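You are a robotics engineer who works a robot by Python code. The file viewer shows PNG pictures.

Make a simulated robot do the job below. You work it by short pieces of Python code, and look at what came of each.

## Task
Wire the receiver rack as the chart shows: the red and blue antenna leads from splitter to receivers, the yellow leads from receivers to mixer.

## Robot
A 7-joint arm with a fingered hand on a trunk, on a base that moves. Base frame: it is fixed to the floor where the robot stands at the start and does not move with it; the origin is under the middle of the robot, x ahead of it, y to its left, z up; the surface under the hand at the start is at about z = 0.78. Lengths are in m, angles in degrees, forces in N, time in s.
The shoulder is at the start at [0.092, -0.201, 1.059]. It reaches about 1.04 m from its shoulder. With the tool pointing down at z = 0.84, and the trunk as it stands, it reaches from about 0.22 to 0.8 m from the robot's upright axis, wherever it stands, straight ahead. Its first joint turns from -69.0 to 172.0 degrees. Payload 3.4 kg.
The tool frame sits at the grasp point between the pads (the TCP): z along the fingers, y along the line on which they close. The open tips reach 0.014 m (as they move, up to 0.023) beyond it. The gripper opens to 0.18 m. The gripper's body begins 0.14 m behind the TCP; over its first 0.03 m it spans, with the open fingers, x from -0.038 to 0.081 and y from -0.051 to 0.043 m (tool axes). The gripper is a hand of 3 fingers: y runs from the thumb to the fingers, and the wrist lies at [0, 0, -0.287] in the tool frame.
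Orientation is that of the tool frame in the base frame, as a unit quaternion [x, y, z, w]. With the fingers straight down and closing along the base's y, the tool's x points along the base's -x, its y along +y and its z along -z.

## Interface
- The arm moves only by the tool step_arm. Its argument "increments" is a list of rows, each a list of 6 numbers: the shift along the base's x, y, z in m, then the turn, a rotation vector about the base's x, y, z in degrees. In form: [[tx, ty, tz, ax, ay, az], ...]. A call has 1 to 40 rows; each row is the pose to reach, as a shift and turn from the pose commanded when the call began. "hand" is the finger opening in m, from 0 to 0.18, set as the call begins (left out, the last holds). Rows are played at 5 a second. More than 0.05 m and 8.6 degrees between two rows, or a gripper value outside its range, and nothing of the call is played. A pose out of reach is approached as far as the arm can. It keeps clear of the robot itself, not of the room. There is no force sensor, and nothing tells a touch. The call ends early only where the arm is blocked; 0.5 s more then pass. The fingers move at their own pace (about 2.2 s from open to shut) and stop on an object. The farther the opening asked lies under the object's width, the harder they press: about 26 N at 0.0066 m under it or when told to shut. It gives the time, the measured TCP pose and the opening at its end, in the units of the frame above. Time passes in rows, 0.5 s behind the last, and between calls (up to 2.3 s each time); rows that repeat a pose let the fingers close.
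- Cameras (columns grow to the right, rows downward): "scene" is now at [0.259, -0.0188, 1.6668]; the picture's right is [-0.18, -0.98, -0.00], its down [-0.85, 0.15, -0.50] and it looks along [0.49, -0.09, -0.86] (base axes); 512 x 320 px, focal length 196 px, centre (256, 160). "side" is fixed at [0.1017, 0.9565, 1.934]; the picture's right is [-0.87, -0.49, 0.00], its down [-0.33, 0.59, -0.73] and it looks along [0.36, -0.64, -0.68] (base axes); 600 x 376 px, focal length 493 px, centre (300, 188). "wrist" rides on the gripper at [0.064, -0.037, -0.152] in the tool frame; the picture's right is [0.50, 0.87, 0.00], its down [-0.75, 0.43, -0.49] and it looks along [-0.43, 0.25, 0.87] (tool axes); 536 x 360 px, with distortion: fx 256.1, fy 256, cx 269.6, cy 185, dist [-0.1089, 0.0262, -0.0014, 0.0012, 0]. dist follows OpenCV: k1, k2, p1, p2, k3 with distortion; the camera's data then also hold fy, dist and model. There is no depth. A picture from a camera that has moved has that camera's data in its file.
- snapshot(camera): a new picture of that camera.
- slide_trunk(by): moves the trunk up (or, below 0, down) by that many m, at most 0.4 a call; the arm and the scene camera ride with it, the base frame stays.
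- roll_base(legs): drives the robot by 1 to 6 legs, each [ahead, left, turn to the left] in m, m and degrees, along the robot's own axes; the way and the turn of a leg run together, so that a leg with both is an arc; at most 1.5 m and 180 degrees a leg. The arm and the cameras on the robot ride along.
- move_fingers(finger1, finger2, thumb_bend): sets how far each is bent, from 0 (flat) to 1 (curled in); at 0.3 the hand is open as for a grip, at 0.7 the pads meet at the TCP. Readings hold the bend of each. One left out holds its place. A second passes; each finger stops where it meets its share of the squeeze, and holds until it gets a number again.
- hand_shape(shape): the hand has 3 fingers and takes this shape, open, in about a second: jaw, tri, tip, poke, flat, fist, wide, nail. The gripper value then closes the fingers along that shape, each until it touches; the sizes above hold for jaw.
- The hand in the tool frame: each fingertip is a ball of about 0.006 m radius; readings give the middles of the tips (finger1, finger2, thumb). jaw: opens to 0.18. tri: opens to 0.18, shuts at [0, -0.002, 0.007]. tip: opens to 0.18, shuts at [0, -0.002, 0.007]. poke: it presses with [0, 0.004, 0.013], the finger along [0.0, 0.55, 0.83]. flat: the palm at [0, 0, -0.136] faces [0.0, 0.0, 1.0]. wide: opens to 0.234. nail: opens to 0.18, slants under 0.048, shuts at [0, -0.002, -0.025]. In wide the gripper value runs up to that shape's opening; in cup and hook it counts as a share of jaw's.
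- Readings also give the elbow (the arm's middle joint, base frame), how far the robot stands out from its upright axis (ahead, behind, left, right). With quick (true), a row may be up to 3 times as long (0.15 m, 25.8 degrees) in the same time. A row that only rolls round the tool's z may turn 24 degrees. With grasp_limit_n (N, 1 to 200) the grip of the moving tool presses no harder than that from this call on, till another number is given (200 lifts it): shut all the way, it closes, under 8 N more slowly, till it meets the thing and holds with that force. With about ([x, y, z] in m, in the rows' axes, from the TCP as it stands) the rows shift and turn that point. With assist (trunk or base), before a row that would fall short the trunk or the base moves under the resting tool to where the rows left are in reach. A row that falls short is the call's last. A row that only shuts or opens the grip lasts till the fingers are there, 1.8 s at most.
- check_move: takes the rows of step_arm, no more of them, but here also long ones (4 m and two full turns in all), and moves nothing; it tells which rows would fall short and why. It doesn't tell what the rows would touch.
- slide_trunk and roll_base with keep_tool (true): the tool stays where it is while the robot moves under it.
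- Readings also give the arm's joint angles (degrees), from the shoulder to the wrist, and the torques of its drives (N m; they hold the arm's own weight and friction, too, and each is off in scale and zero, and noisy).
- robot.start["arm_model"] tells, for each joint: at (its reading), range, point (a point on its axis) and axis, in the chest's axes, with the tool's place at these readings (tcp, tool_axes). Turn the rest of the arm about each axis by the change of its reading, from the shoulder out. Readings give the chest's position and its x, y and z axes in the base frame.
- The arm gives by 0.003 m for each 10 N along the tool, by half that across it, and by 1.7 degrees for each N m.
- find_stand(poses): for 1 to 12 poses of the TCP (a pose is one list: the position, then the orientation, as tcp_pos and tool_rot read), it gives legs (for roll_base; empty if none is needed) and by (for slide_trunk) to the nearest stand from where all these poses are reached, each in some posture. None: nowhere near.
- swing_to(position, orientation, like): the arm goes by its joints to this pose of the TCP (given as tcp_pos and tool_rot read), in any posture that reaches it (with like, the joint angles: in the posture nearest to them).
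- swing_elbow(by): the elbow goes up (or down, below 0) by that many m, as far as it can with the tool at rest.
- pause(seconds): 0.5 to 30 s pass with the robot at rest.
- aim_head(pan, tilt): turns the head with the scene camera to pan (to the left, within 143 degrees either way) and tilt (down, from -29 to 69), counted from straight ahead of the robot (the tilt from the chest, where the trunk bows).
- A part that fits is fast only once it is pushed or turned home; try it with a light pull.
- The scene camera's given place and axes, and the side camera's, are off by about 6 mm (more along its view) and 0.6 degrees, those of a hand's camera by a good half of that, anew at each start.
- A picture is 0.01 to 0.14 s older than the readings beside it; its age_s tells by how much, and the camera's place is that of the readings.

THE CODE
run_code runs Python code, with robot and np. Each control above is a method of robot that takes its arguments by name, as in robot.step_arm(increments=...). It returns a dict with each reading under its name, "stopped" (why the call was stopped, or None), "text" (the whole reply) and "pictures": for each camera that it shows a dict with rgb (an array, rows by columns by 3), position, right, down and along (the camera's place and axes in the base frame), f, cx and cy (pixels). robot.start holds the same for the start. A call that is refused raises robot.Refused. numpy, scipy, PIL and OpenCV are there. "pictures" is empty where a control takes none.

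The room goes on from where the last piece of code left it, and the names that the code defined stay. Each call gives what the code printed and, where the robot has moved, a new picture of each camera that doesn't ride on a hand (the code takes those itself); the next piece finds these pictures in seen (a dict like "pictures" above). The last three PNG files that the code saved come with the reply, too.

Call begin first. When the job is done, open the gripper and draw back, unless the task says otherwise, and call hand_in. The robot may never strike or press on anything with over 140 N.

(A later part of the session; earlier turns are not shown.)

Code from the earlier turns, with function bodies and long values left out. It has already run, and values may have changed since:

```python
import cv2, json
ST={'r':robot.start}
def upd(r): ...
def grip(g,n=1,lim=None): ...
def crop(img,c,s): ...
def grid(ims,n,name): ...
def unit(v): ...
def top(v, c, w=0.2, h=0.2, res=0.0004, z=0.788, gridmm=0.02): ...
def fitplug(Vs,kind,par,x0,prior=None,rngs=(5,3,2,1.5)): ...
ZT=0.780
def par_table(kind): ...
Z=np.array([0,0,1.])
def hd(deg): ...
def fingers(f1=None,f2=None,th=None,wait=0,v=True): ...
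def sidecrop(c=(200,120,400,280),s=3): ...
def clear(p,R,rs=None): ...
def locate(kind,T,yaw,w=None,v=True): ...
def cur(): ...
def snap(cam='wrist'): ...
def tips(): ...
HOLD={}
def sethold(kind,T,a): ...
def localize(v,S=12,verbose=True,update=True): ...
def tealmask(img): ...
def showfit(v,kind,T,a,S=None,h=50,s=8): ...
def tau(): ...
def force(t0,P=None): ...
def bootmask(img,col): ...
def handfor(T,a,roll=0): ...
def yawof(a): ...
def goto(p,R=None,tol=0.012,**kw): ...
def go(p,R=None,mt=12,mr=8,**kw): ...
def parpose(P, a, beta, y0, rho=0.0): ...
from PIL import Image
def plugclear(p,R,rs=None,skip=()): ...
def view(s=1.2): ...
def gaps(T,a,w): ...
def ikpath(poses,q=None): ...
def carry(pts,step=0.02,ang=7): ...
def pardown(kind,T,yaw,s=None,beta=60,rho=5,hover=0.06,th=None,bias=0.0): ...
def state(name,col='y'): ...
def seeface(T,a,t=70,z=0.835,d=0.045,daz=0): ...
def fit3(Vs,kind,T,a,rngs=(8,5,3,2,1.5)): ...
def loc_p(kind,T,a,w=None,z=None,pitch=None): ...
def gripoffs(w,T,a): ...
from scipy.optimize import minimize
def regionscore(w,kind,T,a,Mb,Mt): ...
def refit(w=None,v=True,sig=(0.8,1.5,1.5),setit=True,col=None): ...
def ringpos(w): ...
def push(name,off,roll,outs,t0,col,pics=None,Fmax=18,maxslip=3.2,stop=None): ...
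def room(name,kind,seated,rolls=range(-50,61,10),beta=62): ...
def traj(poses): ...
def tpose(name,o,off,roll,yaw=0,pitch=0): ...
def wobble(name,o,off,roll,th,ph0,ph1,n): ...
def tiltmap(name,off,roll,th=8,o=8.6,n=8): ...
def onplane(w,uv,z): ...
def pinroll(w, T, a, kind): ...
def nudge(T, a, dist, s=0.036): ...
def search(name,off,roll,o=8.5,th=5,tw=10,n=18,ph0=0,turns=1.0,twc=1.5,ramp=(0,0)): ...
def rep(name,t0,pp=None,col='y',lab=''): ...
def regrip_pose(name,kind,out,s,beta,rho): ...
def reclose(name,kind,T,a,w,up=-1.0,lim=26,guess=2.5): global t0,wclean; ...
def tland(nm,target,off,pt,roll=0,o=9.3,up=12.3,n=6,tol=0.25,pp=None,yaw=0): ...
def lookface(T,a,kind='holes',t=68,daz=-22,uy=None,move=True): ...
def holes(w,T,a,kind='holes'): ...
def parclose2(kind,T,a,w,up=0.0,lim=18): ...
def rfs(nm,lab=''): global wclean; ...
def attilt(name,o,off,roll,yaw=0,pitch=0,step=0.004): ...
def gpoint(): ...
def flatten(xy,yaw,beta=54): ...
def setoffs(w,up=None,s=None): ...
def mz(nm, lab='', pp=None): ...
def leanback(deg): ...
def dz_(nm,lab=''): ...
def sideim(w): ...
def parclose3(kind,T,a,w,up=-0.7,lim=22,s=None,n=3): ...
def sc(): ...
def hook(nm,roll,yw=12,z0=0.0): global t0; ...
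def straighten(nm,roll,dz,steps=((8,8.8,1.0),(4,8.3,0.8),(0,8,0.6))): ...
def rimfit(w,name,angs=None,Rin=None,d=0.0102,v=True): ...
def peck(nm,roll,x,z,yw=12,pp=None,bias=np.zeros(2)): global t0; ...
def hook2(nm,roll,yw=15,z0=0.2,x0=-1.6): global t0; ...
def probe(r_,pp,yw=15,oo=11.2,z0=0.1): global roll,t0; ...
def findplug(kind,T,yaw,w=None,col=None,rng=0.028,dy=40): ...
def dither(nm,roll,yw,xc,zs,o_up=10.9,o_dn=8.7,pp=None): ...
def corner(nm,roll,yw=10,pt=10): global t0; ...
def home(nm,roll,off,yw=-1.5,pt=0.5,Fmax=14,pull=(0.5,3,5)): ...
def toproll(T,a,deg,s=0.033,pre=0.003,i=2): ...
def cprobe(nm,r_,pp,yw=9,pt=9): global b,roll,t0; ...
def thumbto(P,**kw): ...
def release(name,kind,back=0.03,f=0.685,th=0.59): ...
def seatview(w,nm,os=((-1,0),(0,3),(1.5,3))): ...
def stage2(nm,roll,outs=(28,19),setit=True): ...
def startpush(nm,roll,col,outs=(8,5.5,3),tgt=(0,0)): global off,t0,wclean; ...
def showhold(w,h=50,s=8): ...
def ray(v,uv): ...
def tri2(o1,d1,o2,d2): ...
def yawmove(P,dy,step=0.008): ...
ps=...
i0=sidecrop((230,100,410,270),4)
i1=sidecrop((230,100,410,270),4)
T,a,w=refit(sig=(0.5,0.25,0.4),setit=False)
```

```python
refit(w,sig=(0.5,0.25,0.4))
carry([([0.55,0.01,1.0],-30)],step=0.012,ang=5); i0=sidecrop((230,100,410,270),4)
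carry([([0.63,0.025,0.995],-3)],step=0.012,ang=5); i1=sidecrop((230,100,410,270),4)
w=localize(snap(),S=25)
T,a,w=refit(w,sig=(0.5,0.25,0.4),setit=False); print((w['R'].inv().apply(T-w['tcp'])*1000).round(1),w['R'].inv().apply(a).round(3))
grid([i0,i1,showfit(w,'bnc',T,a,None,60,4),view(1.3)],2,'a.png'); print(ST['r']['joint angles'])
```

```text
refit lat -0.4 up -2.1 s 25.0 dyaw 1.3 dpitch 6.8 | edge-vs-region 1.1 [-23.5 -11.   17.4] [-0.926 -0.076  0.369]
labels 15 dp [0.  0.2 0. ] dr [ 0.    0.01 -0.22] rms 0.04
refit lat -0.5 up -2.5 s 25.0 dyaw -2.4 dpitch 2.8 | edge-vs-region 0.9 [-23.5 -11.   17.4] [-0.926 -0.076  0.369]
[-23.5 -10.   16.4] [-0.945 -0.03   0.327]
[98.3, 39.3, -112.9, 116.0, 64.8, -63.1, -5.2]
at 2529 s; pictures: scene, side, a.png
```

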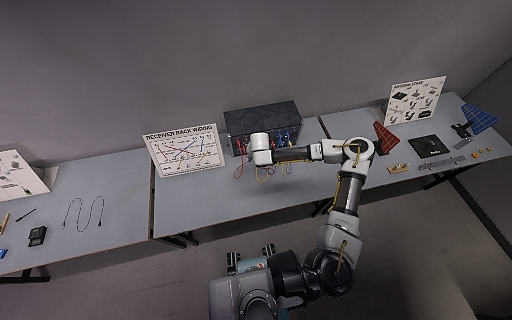

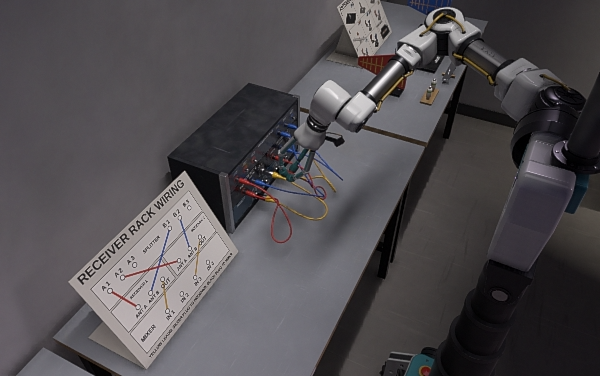

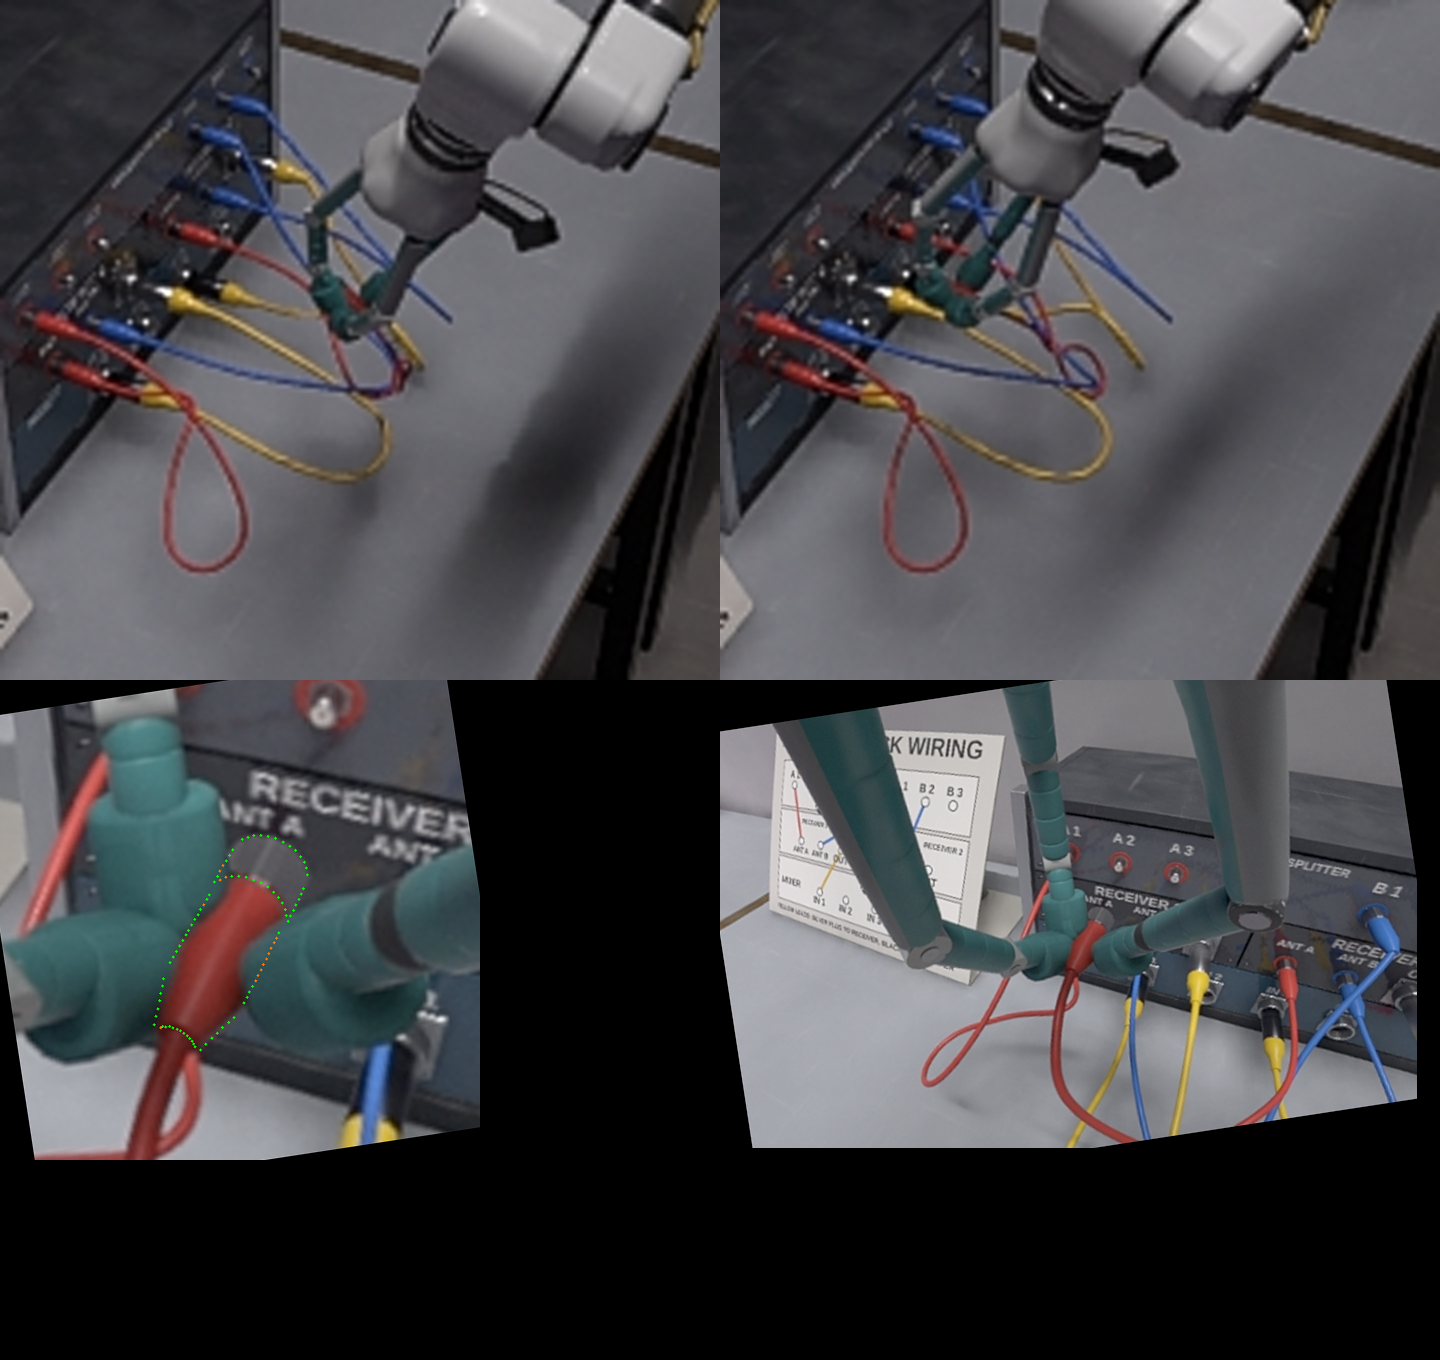

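```python
refit(w,sig=(0.5,0.25,0.4),v=False); nm='A2'
for roll in (0,10,20):
    for pt in (0,4):
        p,R=tpose(nm,-1,(0,0),roll,0,pt); c=plugclear(p,R); print(roll,pt,{k:c[k] for k in ('A1','R1A','R1B')},clear(p,R)['rack'])
s_=snap('scene')
grid([sidecrop((290,150,360,220),9),crop(s_['rgb'],(235,125,305,195),9)],2,'a.png')
```

```text
0 0 {'A1': (np.float64(15.6), 2), 'R1A': (np.float64(59.0), 1), 'R1B': (np.float64(61.9), 23)} (np.float64(0.8), 14)
0 4 {'A1': (np.float64(15.3), 2), 'R1A': (np.float64(56.5), 1), 'R1B': (np.float64(60.1), 23)} (np.float64(3.4), 14)
10 0 {'A1': (np.float64(17.3), 2), 'R1A': (np.float64(61.4), 1), 'R1B': (np.float64(58.6), 23)} (np.float64(0.8), 14)
10 4 {'A1': (np.float64(16.8), 2), 'R1A': (np.float64(59.0), 1), 'R1B': (np.float64(56.8), 23)} (np.float64(3.6), 14)
20 0 {'A1': (np.float64(19.6), 2), 'R1A': (np.float64(63.3), 22), 'R1B': (np.float64(55.4), 23)} (np.float64(0.8), 14)
20 4 {'A1': (np.float64(18.9), 2), 'R1A': (np.float64(61.3), 1), 'R1B': (np.float64(53.7), 23)} (np.float64(3.7), 14)
at 2529 s; pictures: a.png
```

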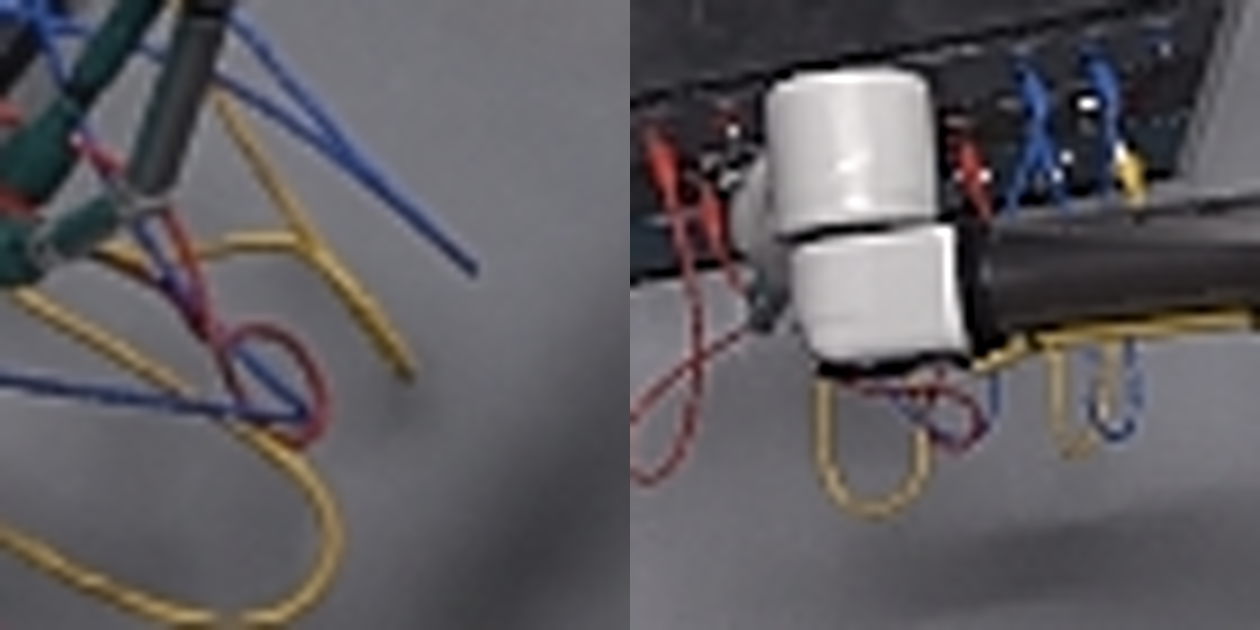

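```python
carry([([0.56,0.02,1.0],-30),([0.50,0.01,0.99],-75)],step=0.012,ang=5); i0=sidecrop((230,110,410,290),3)
carry([([0.48,0.04,0.95],-120)],step=0.012,ang=5); i1=sidecrop((230,110,410,290),3)
T,a,w=refit(sig=(0.5,0.25,0.4))
a_=hd(-160); print(ikpath([handfor(np.array([0.475,0.09,0.87])+hd(-150)*0.044,hd(-150)),handfor(np.array([0.475,0.11,0.79])+a_*0.044,a_)]),ST['r']['joint angles'])
grid([i0,i1,showfit(w,'bnc',T,a,None,60,4)],3,'a.png')
```

```text
refit lat -0.4 up -2.2 s 24.9 dyaw 2.1 dpitch -2.2 | edge-vs-region 2.0 [-23.6 -11.4  17.1] [-0.93  -0.069  0.36 ]
[([81.0, 19.0, -105.0, 100.0, 91.0, -91.0, 139.0], np.float64(0.0)), ([74.0, 15.0, -107.0, 90.0, 88.0, -85.0, 144.0], np.float64(0.0))] [90.0, 27.1, -104.9, 115.6, 88.2, -95.6, 117.8]
at 2536 s; pictures: scene, side, a.png
```

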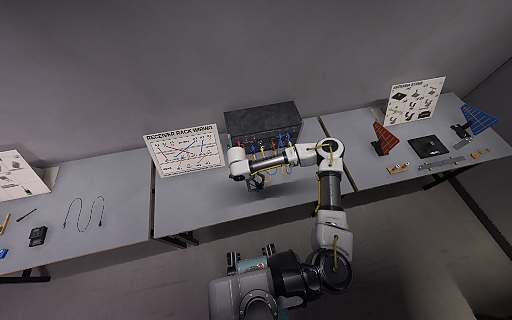

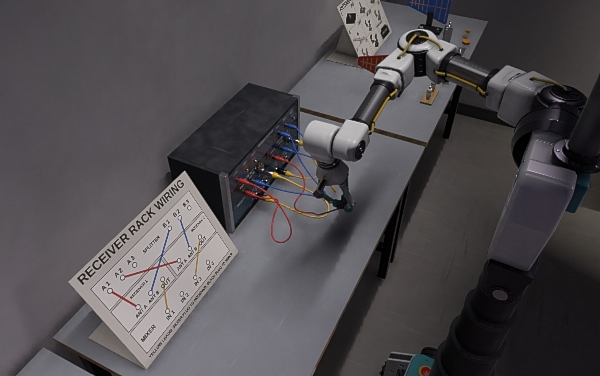

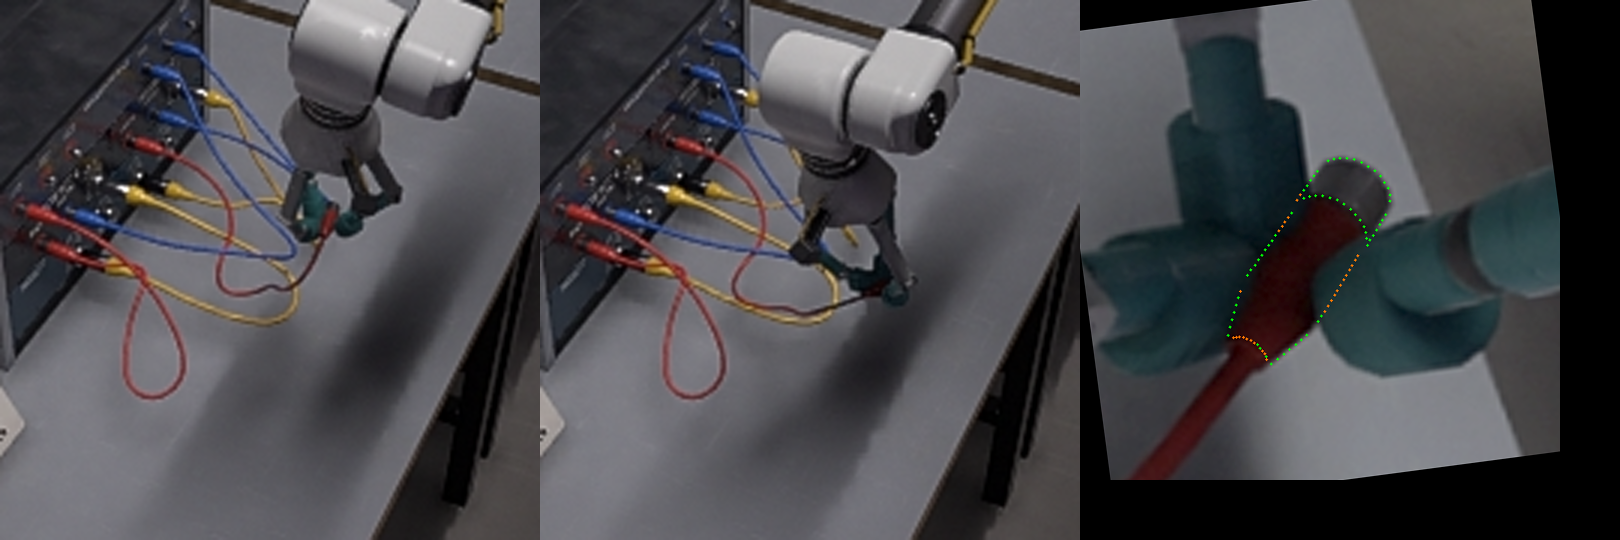

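```python
carry([([0.465,0.07,0.88],-148),([0.46,0.08,0.825],-163)],step=0.012,ang=5); print(ST['r']['joint angles'])
T,a,w=refit(sig=(0.5,0.25,0.4)); i0=sidecrop((230,110,410,290),3)
grid([i0,showfit(w,'bnc',T,a,None,60,4)],2,'a.png')
```

```text
[76.6, 21.4, -105.7, 99.8, 89.8, -86.9, 149.7]
refit lat -0.5 up -2.5 s 24.3 dyaw 1.4 dpitch -0.9 | edge-vs-region 1.0 [-22.7 -11.9  17.4] [-0.924 -0.095  0.371]
at 2539 s; pictures: scene, side, a.png
```

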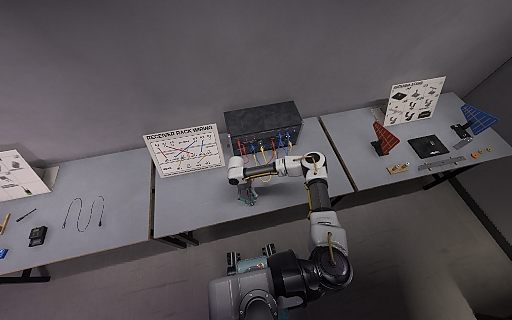

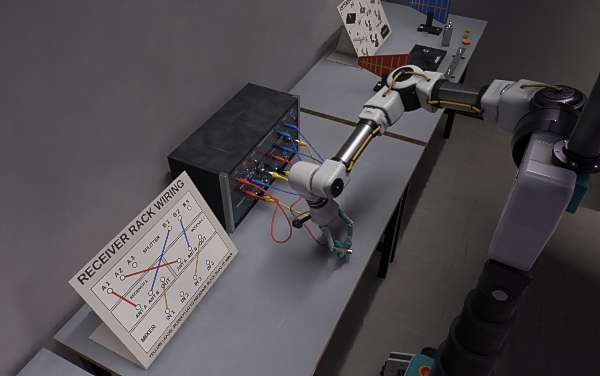

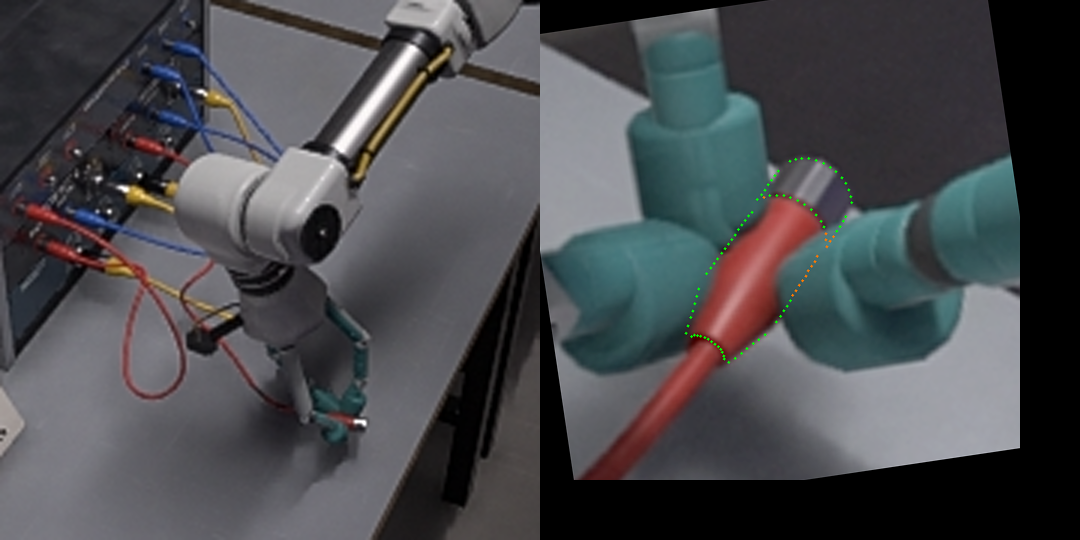

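```python
zz=ZT+0.0075
go(*handfor(np.array([0.43,0.085,zz+0.008]),hd(-170)),step=0.008,ang=4,v=False,mt=3); t0=tau()
goto(*handfor(np.array([0.43,0.085,zz+0.001]),hd(-170)),step=0.003,v=False); print(force(t0).round(1),ST['r']['joint angles'])
fingers(0.685,0.685,0.565,wait=1.0); w1=snap()
p,R=cur(); goto(p+Z*0.04,R,step=0.006,v=False); w2=snap()
grid([top(w,(0.47,0.09),0.2,0.2,0.0004,z=0.786) for w in (w1,w2)]+[sidecrop((230,110,410,290),3)],3,'a.png')
```

```text
[ 0.   0.4 -0.6] [72.9, 18.1, -105.5, 91.5, 89.4, -84.9, 150.5]
bend [0.68, 0.68, 0.56] tips mm [[10.7, 6.8, 6.9], [-9.0, 5.0, 7.2], [0.4, -37.9, 7.6]] gap 0.0301
at 2546 s; pictures: scene, side, a.png
```

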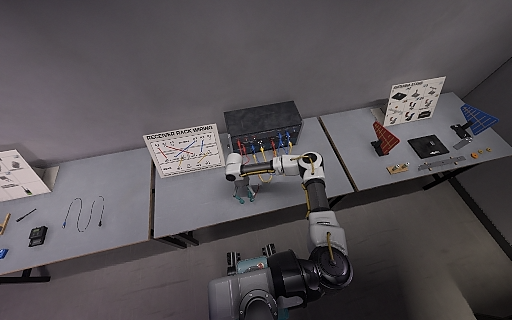

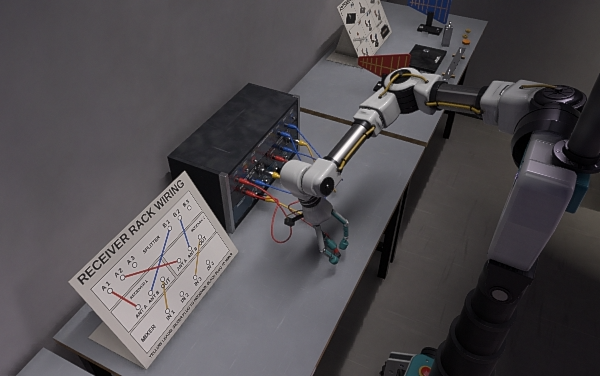

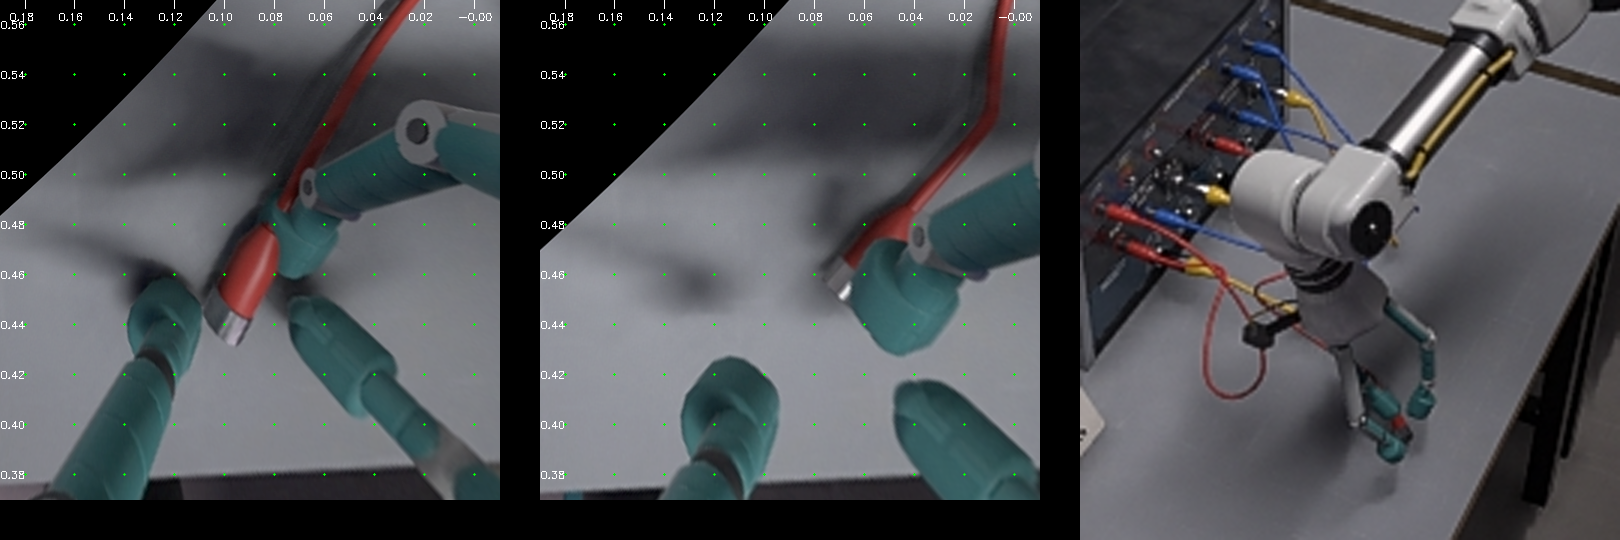

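```python
p,R=cur(); goto(p+Z*0.04,R,step=0.012,v=False)
ps=[parpose([0.45,0.08,0.88],hd(-100),76,0.0125,4),parpose([0.45,0.08,0.86],hd(-45),72,0.0125,4)]
for r in ikpath(ps): print(r)
for p,R in ps: go(p,R,step=0.02,v=False)
w=snap()
grid([top(w,(0.52,0.03),0.26,0.26,0.0004,z=0.786),sidecrop((230,110,410,290),4)],2,'a.png')
```

```text
([84.0, 22.0, -111.0, 117.0, 74.0, -87.0, 109.0], np.float64(0.0))
([87.0, 21.0, -124.0, 126.0, 54.0, -79.0, 71.0], np.float64(0.0))
at 2554 s; pictures: scene, side, a.png
```

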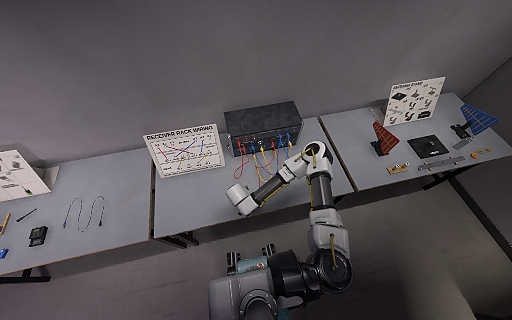

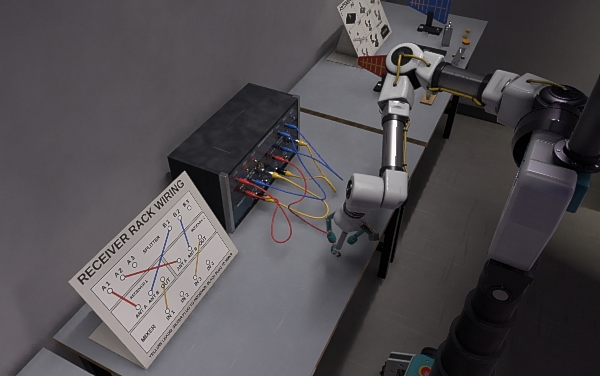

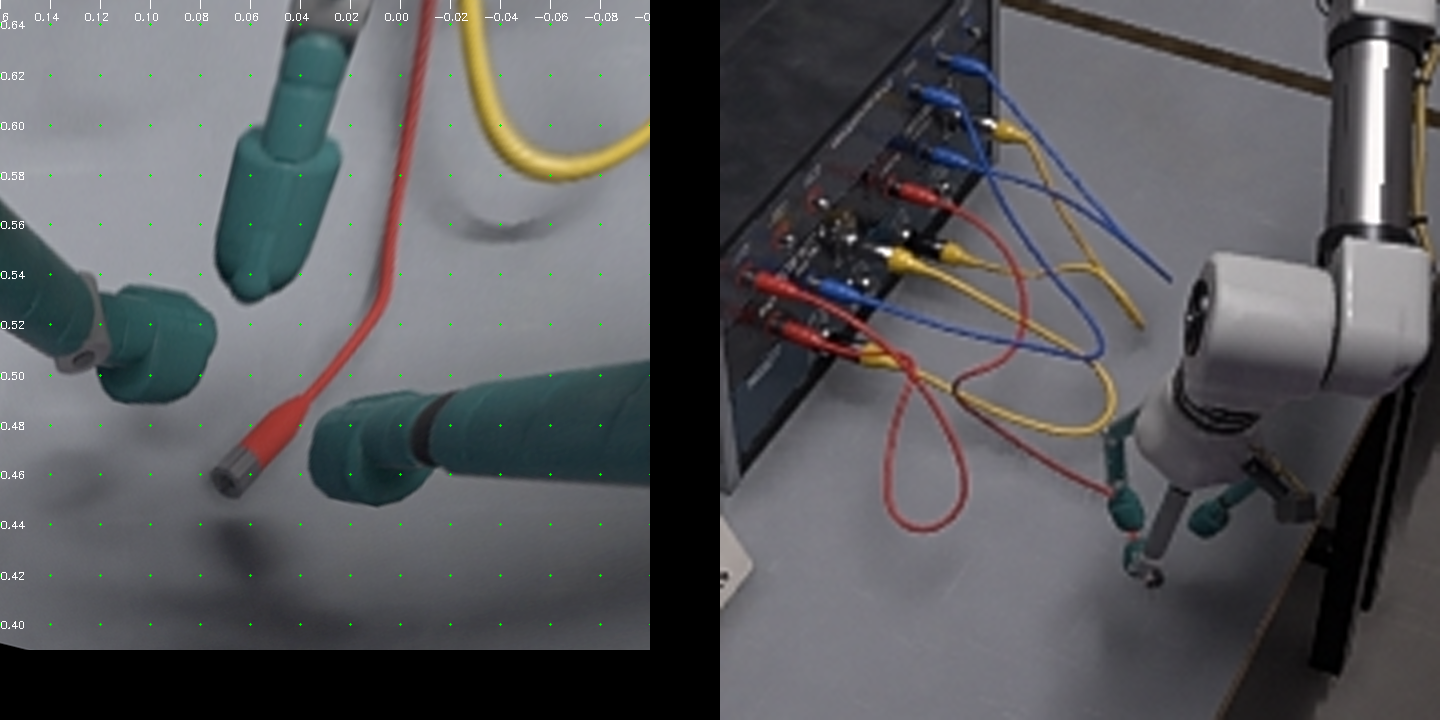

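```python
fingers(0.66,0.66,0.56,wait=0.5)
T,a,w=locate('bnc',[0.458,0.069],137); tail=T-a*0.044
go(*parpose([0.465,0.07,0.83],hd(-65),76,0.014,14),step=0.015,v=False)
p,R=cur(); print((p+R.apply(np.array(ST['r']['fingertips']))).round(3))
def arcpt(y,r=0.036,off=0.0145): return tail+hd(y)*r+hd(y+90)*off
P=arcpt(yawof(a),off=0.02); thumbto([P[0],P[1],0.805],step=0.008); t0=tau(); thumbto([P[0],P[1],0.7893],step=0.004); print(force(t0).round(1))
ws=[]
for y in (120,100,80):
    P=arcpt(y); thumbto([P[0],P[1],0.7893],step=0.003); ws.append(snap())
grid([top(w,(0.49,0.06),0.16,0.16,0.00035,z=0.786) for w in ws],3,'a.png')
```

```text
bend [0.66, 0.66, 0.56] tips mm [[12.7, 8.9, 6.8], [-13.2, 7.9, 6.5], [0.4, -37.9, 7.6]] gap 0.0326 
bnc tip [0.4561 0.0701 0.7875] yaw 136.4 e 0.07
[[0.481 0.091 0.833]
 [0.489 0.067 0.839]
 [0.444 0.06  0.823]]
[-0.1 -0.1 -0.3]
at 2565 s; pictures: scene, side, a.png
```

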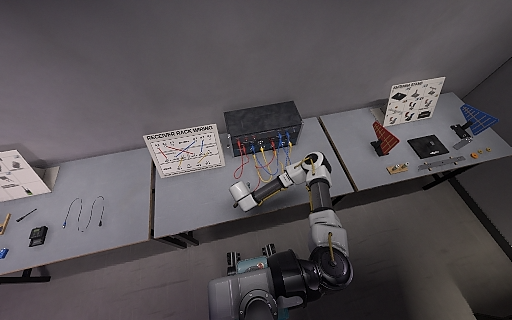

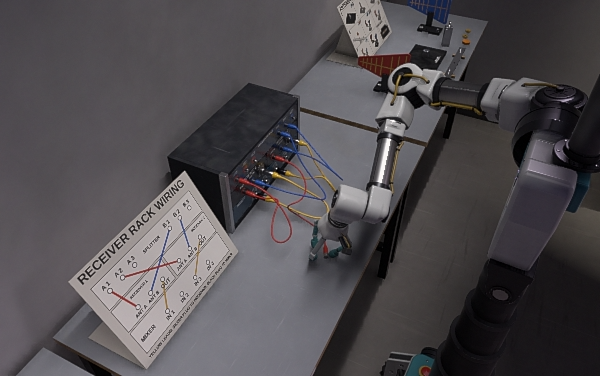

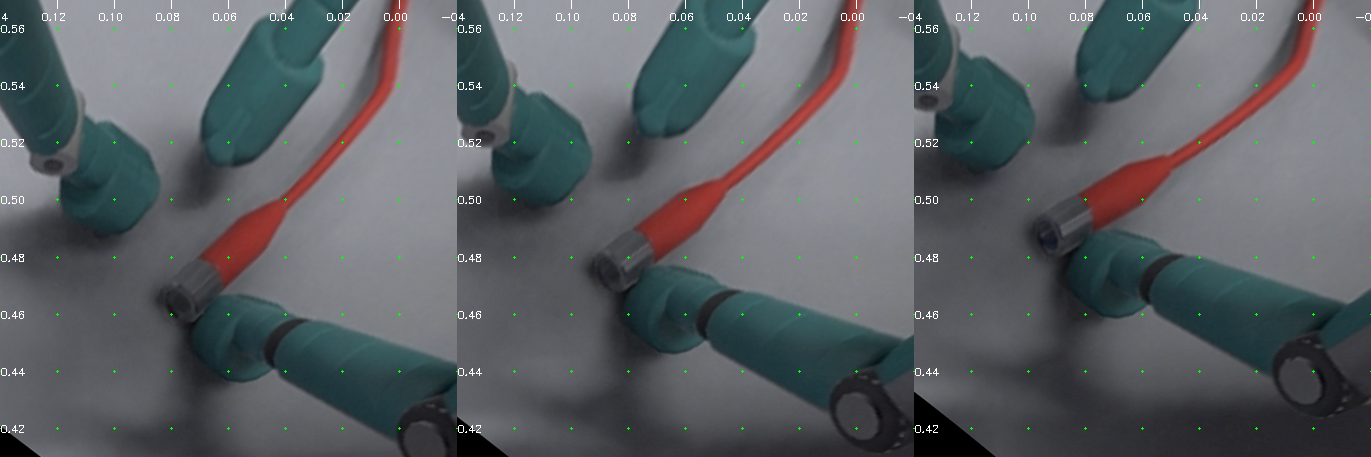

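```python
p,R=cur(); goto(p+np.array([-0.004,0,0.001]),R,step=0.003,v=False); goto(p+np.array([-0.004,0,0.035]),R,step=0.008,v=False)
fingers(0.705,0.705,0.575,wait=0.5)
T,a,w=locate('bnc',[0.489,0.091],120)
p,R=parpose(T-a*0.02+Z*0.0035,-a,70,0.0155,4); go(p+Z*0.025,R,step=0.01,v=False)
T,a,w=locate('bnc',T,yawof(a))
p,R=parpose(T-a*0.02+Z*0.0035,-a,70,0.0135,4); go(p+Z*0.002,R,step=0.005,v=False,mt=2)
T,a,w=locate('bnc',T,yawof(a)); gaps(T,a,w); print(ST['r']['joint angles'])
grid([showfit(w,'bnc',T,a,None,70,4),sidecrop((230,110,410,290),3)],2,'a.png')
```

```text
bend [0.7, 0.7, 0.57] tips mm [[6.2, 3.0, 6.8], [-6.0, 3.8, 7.3], [-0.1, -35.8, 7.4]] gap 0.025 
bnc tip [0.4844 0.0916 0.7875] yaw 118.4 e 0.13
bnc tip [0.4842 0.0916 0.7875] yaw 118.6 e 0.10
bnc tip [0.4848 0.0919 0.7875] yaw 118.7 e 0.18
tips rel. plug (s,right,up): [[14.1, 15.8, 4.8], [25.8, 16.3, 8.5], [20.1, -23.0, 3.7]]
[80.0, 16.2, -123.4, 109.1, 57.0, -79.0, 78.1]
at 2571 s; pictures: scene, side, a.png
```

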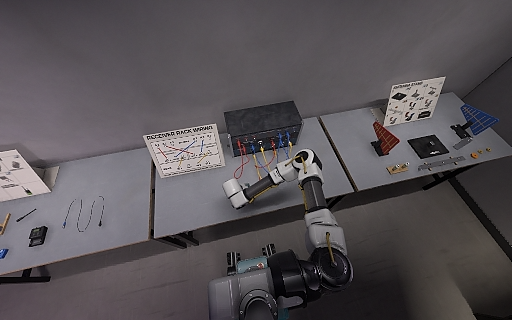

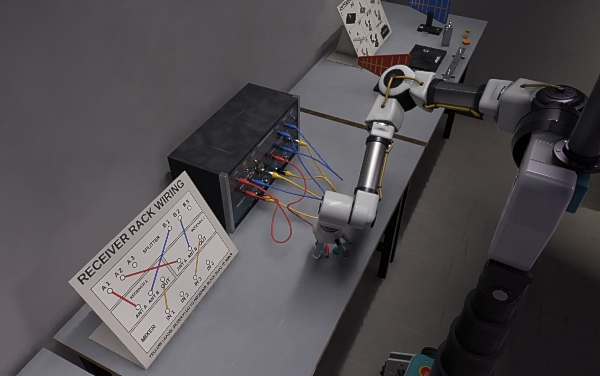

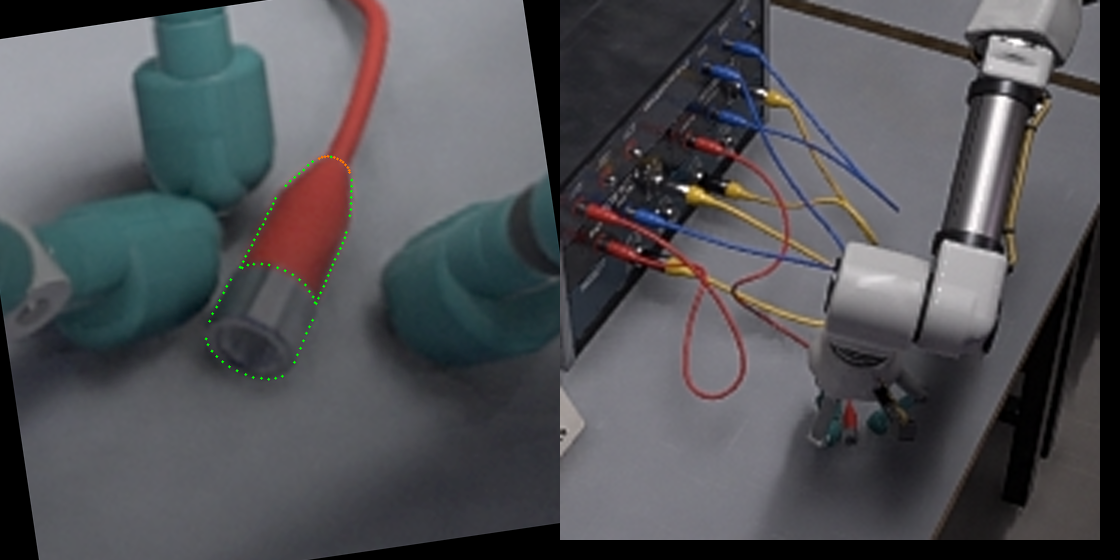

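```python
p,R=cur(); rt=unit(np.cross(a,Z)); t0=tau()
goto(p-rt*0.003-Z*0.0042,R,step=0.003,v=False,gain=0); print(force(t0).round(1))
grip(0.0,5,lim=14); print(tips())
p,R=cur(); goto(p+Z*0.004,R,step=0.003,v=False)
yawmove([0.482,0.08],-25); yawmove([0.475,0.085],-27); print(ST['r']['joint angles'])
p,R=cur(); goto(p-Z*0.0035,R,step=0.002,v=False); w0=snap()
fingers(0.69,0.69,0.575,wait=1.0); w1=snap()
p,R=cur(); goto(p+Z*0.04,R,step=0.006,v=False); upd(robot.pause(seconds=1.0)); w2=snap()
grid([top(w,(0.49,0.06),0.18,0.18,0.00037,z=0.786) for w in (w0,w1,w2)],3,'a.png')
```

```text
[-1.   0.   1.3]
[[3.2, 0.8, 7.4], [-3.7, 0.9, 7.0], [1.2, -20.6, 5.8]]
[74.6, 13.9, -111.4, 96.9, 74.7, -87.7, 113.4]
bend [0.69, 0.69, 0.57] tips mm [[6.7, 3.9, 7.4], [-6.7, 3.3, 6.7], [-0.2, -34.3, 6.1]] gap 0.0233
at 2584 s; pictures: scene, side, a.png
```

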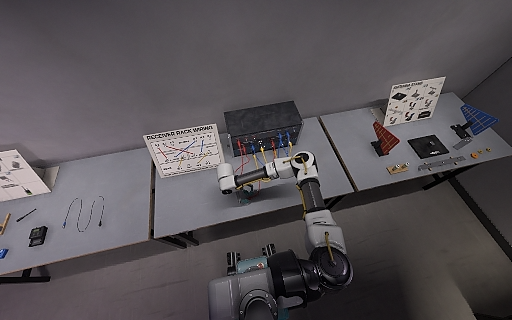

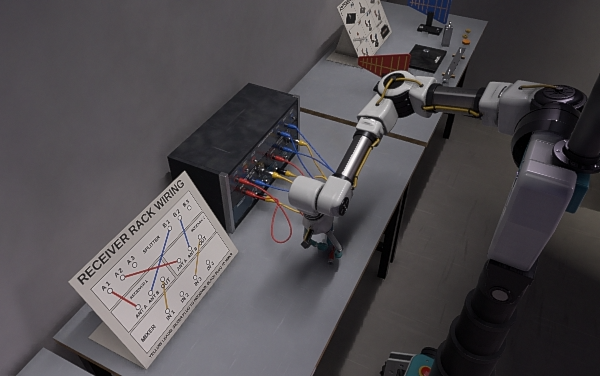

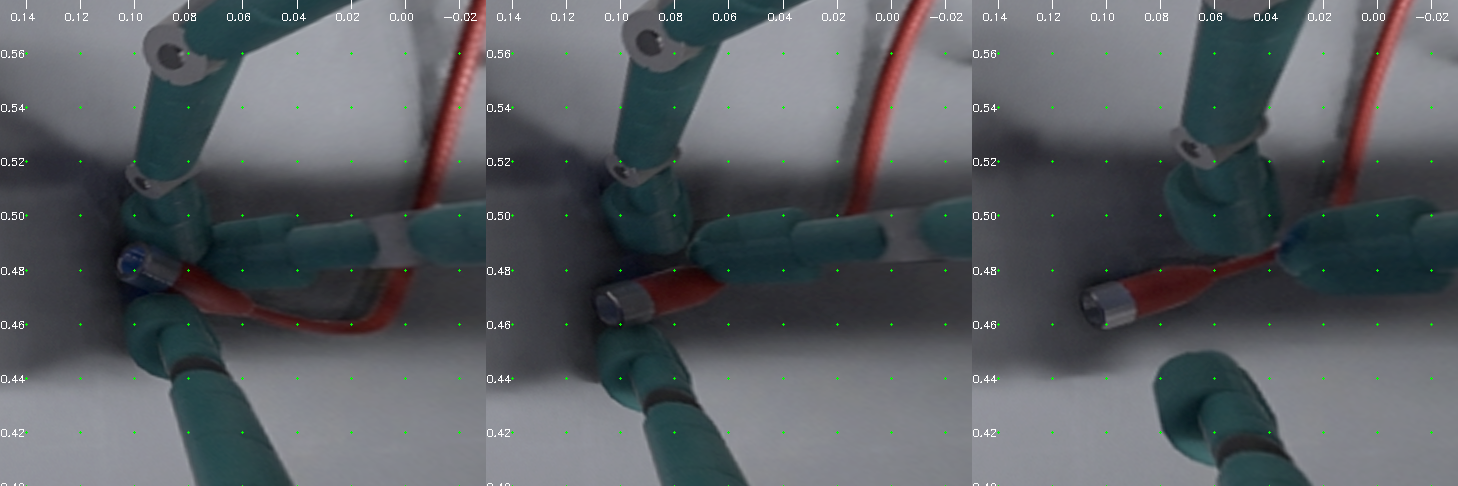

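```python
T,a,w=locate('bnc',[0.467,0.105],104)
y=yawof(a); G=T-a*0.025
ps=[parpose([0.48,0.08,0.88],hd(-100),76,0.0125,4),parpose([0.49,0.08,0.89],hd(-40),82,0.0125,4),parpose([0.49,0.08,0.89],hd(20),82,0.0125,4),parpose([0.48,0.08,0.88],hd(70),76,0.0125,4),parpose(G+Z*0.045,a,62,0.0125,4),parpose(G,a,62,0.0125,4),parpose([0.48,0.07,0.9],hd(90),62,0.0125,4),parpose([0.52,0.04,0.98],hd(50),62,0.0125,4),parpose([0.63,0.03,1.0],hd(5),62,0.0125,4)]
for r in ikpath(ps): print(r)
```

```text
bnc tip [0.4654 0.1064 0.7875] yaw 106.8 e 0.23
([82.0, 22.0, -108.0, 112.0, 74.0, -88.0, 104.0], np.float64(0.0))
([87.0, 30.0, -114.0, 122.0, 64.0, -73.0, 49.0], np.float64(0.0))
([93.0, 34.0, -121.0, 125.0, 66.0, -59.0, -12.0], np.float64(0.0))
([97.0, 38.0, -128.0, 125.0, 72.0, -45.0, -69.0], np.float64(0.0))
([90.0, 39.0, -124.0, 110.0, 105.0, -39.0, -140.0], np.float64(0.0))
([85.0, 37.0, -125.0, 105.0, 104.0, -36.0, -142.0], np.float64(0.0001))
([100.0, 46.0, -129.0, 122.0, 95.0, -34.0, -113.0], np.float64(0.0))
([104.0, 55.0, -127.0, 135.0, 61.0, -41.0, -49.0], np.float64(0.0))
([98.0, 42.0, -117.0, 122.0, 53.0, -61.0, 0.0], np.float64(0.0))
at 2584 s; pictures: none, as the robot has not moved
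```

```python
for p,R in ps[:4]: go(p,R,step=0.02,v=False)
go(*ps[4],step=0.015,v=False); print(ST['r']['joint angles'])
T,a,w=locate('bnc',T,y)
T,a,w=pardown('bnc',T,yawof(a),beta=61,rho=4,s=0.0255,hover=0.045); print(ST['r']['joint angles'])
grid([showfit(w,'bnc',T,a,None,70,4),sidecrop((230,110,410,290),3)],2,'a.png')
```

```text
[90.5, 41.2, -121.0, 113.5, 102.0, -41.9, -136.4]
bnc tip [0.4645 0.1062 0.7875] yaw 106.8 e 0.15
bend [0.7, 0.7, 0.58] tips mm [[6.3, 3.5, 7.8], [-6.5, 4.1, 7.3], [-0.6, -33.4, 7.2]] gap 0.0221 
bnc tip [0.4644 0.1058 0.7875] yaw 106.7 e 0.15
bnc tip [0.4646 0.105  0.7875] yaw 111.9 e 0.41
touch at dz -1.0 F -1.8 [ True False False] [[5.9, 2.7, 7.1], [-6.5, 4.1, 7.3], [-0.6, -33.4, 7.2]]
bnc tip [0.465  0.1049 0.7875] yaw 112.9 e 0.44
tips rel. plug (s,right,up): [[30.0, -17.3, -0.8], [19.0, -18.1, 5.1], [26.3, 19.0, -0.5]]
[85.5, 38.8, -119.8, 106.8, 105.5, -42.9, -147.6]
at 2603 s; pictures: scene, side, a.png
```

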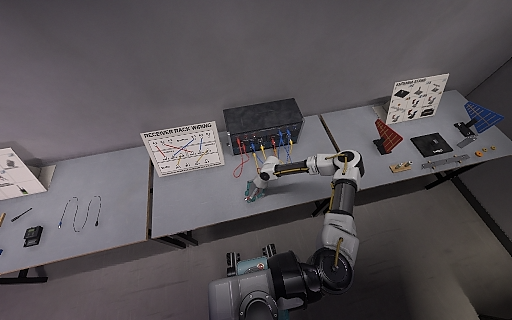

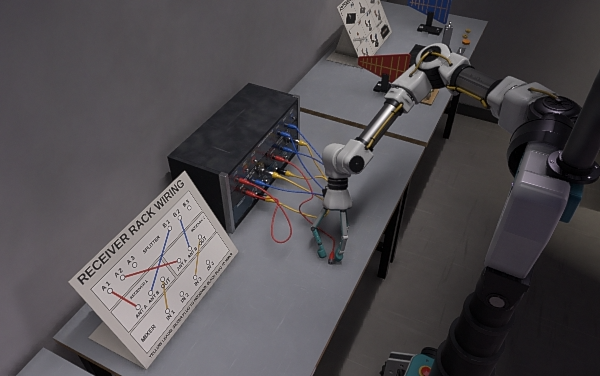

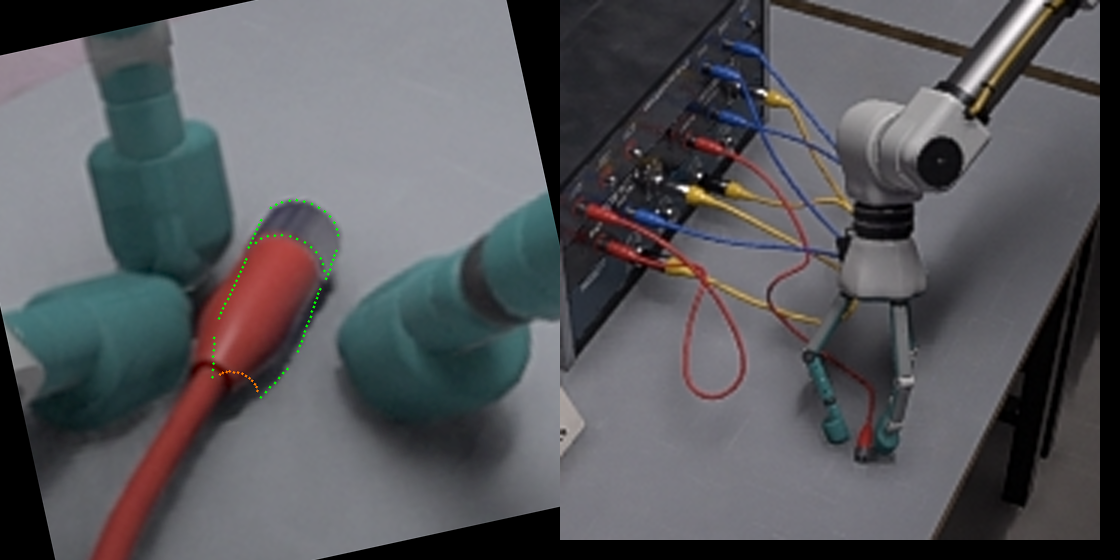

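```python
T=np.array([0.4644,0.1058,0.7875]); a=hd(106.7)
p,R=cur(); zt=p[2]
p2,R2=parpose(T-a*0.0255,a,61,0.0125,4); p2[2]=zt+0.003
goto(p+Z*0.003,R,step=0.003,v=False); goto(p2,R2,step=0.003,ang=3,v=False); w=snap()
def locate_r(T,yaw,w,col='r'):
    Mb=cv2.GaussianBlur(np.clip((bootmask(w['rgb'],col)-0.06)/0.12,0,1).astype(np.float32),(0,0),0.6); Mt=cv2.GaussianBlur(tealmask(w['rgb']).astype(np.float32),(0,0),0.6)
    f=lambda y: -regionscore(w,'bnc',np.array([T[0]+y[0]/1000,T[1]+y[1]/1000,0.7875]),hd(yaw+y[2]),Mb,Mt)
    s=minimize(f,np.zeros(3),method='Nelder-Mead',options=dict(initial_simplex=np.vstack([np.zeros(3),np.diag([1.5,1.5,4.])]),xatol=0.05,fatol=0.02))
    x,e=fitplug([w],'bnc',par_table('bnc'),[T[0]+s.x[0]/1000,T[1]+s.x[1]/1000,np.radians(yaw+s.x[2])],rngs=(2,1.5,1.2))
    T2,a2=par_table('bnc')(x); print('region',s.x.round(1),'edge',T2,round(yawof(a2),1),round(e,2)); return T2,a2
T,a=locate_r(T,106.7,w); gaps(T,a,w)
Image.fromarray(showfit(w,'bnc',T,a,None,60,6)).save('a.png')
```

```text
region [-0.  -0.2 -0.1] edge [0.4647 0.1051 0.7875] 106.9 0.16
tips rel. plug (s,right,up): [[30.3, -15.0, 2.5], [19.5, -15.1, 7.5], [24.8, 22.0, 2.6]]
at 2605 s; pictures: scene, side, a.png
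```

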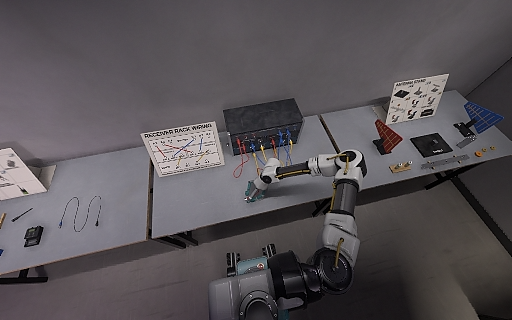

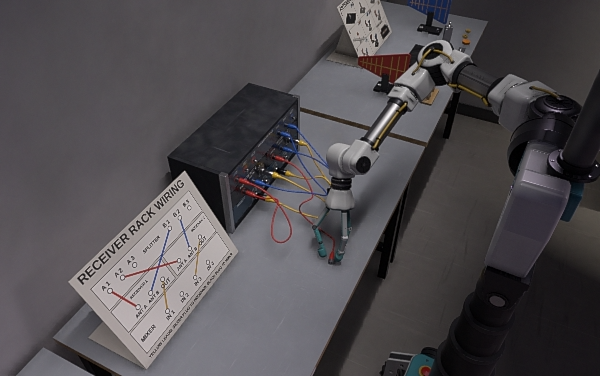

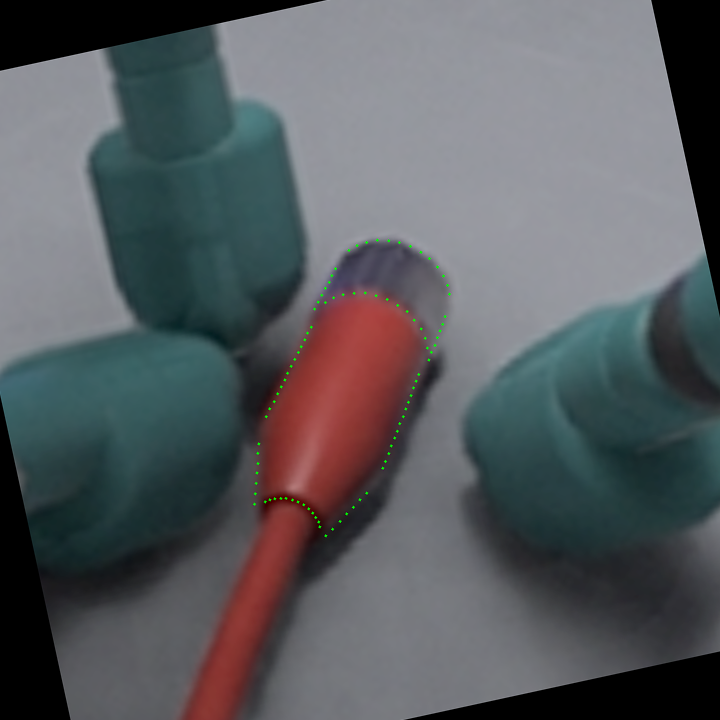

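```python
p,R=cur(); rt=unit(np.cross(a,Z)); t0=tau()
goto(p+rt*0.0022-Z*0.0036,R,step=0.002,v=False,gain=0); print(force(t0).round(1))
w=snap(); T,a=locate_r(T,yawof(a),w); g=gaps(T,a,w)
grip(0.0,5,lim=20); print(tips()); HOLD['kind']='bnc'
w2=snap(); T2,a2=locate_r(T,yawof(a),w2); gaps(T2,a2,w2)
sethold('bnc',T2,a2); HOLD['u']=cur()[1].inv().apply(Z); print('hold table',(HOLD['T']*1000).round(1),HOLD['a'].round(3),'offs',gripoffs(w2,T2,a2).round(1))
p,R=cur(); goto(p+Z*0.015,R,step=0.005,v=False)
T,a,w=refit(sig=(0.5,0.25,0.4))
grid([showfit(w2,'bnc',T2,a2,None,60,5),showfit(w,'bnc',T,a,None,60,5)],2,'a.png')
```

```text
[-0.2 -0.8 -3. ]
region [-0.  -0.3 -0.2] edge [0.4654 0.1044 0.7875] 106.8 0.23
tips rel. plug (s,right,up): [[29.5, -13.2, -1.1], [18.6, -13.3, 3.9], [23.6, 21.0, -1.3]]
[[3.7, 1.4, 6.8], [-4.1, 0.7, 7.0], [0.4, -20.7, 6.3]]
region [-0.1  0.9 -3.7] edge [0.4643 0.1049 0.7875] 106.4 0.24
tips rel. plug (s,right,up): [[28.0, -11.0, -0.0], [21.1, -10.1, 3.5], [25.2, 11.2, 0.5]]
hold table [-21.1  -9.7  19.6] [-0.875 -0.005  0.484] offs [-0.3 -1.1 24.9]
refit lat -0.3 up -1.2 s 24.9 dyaw 0.3 dpitch -0.8 | edge-vs-region 1.2 [-20.9  -9.8  19.9] [-0.868 -0.011  0.496]
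at 2609 s; pictures: scene, side, a.png
```

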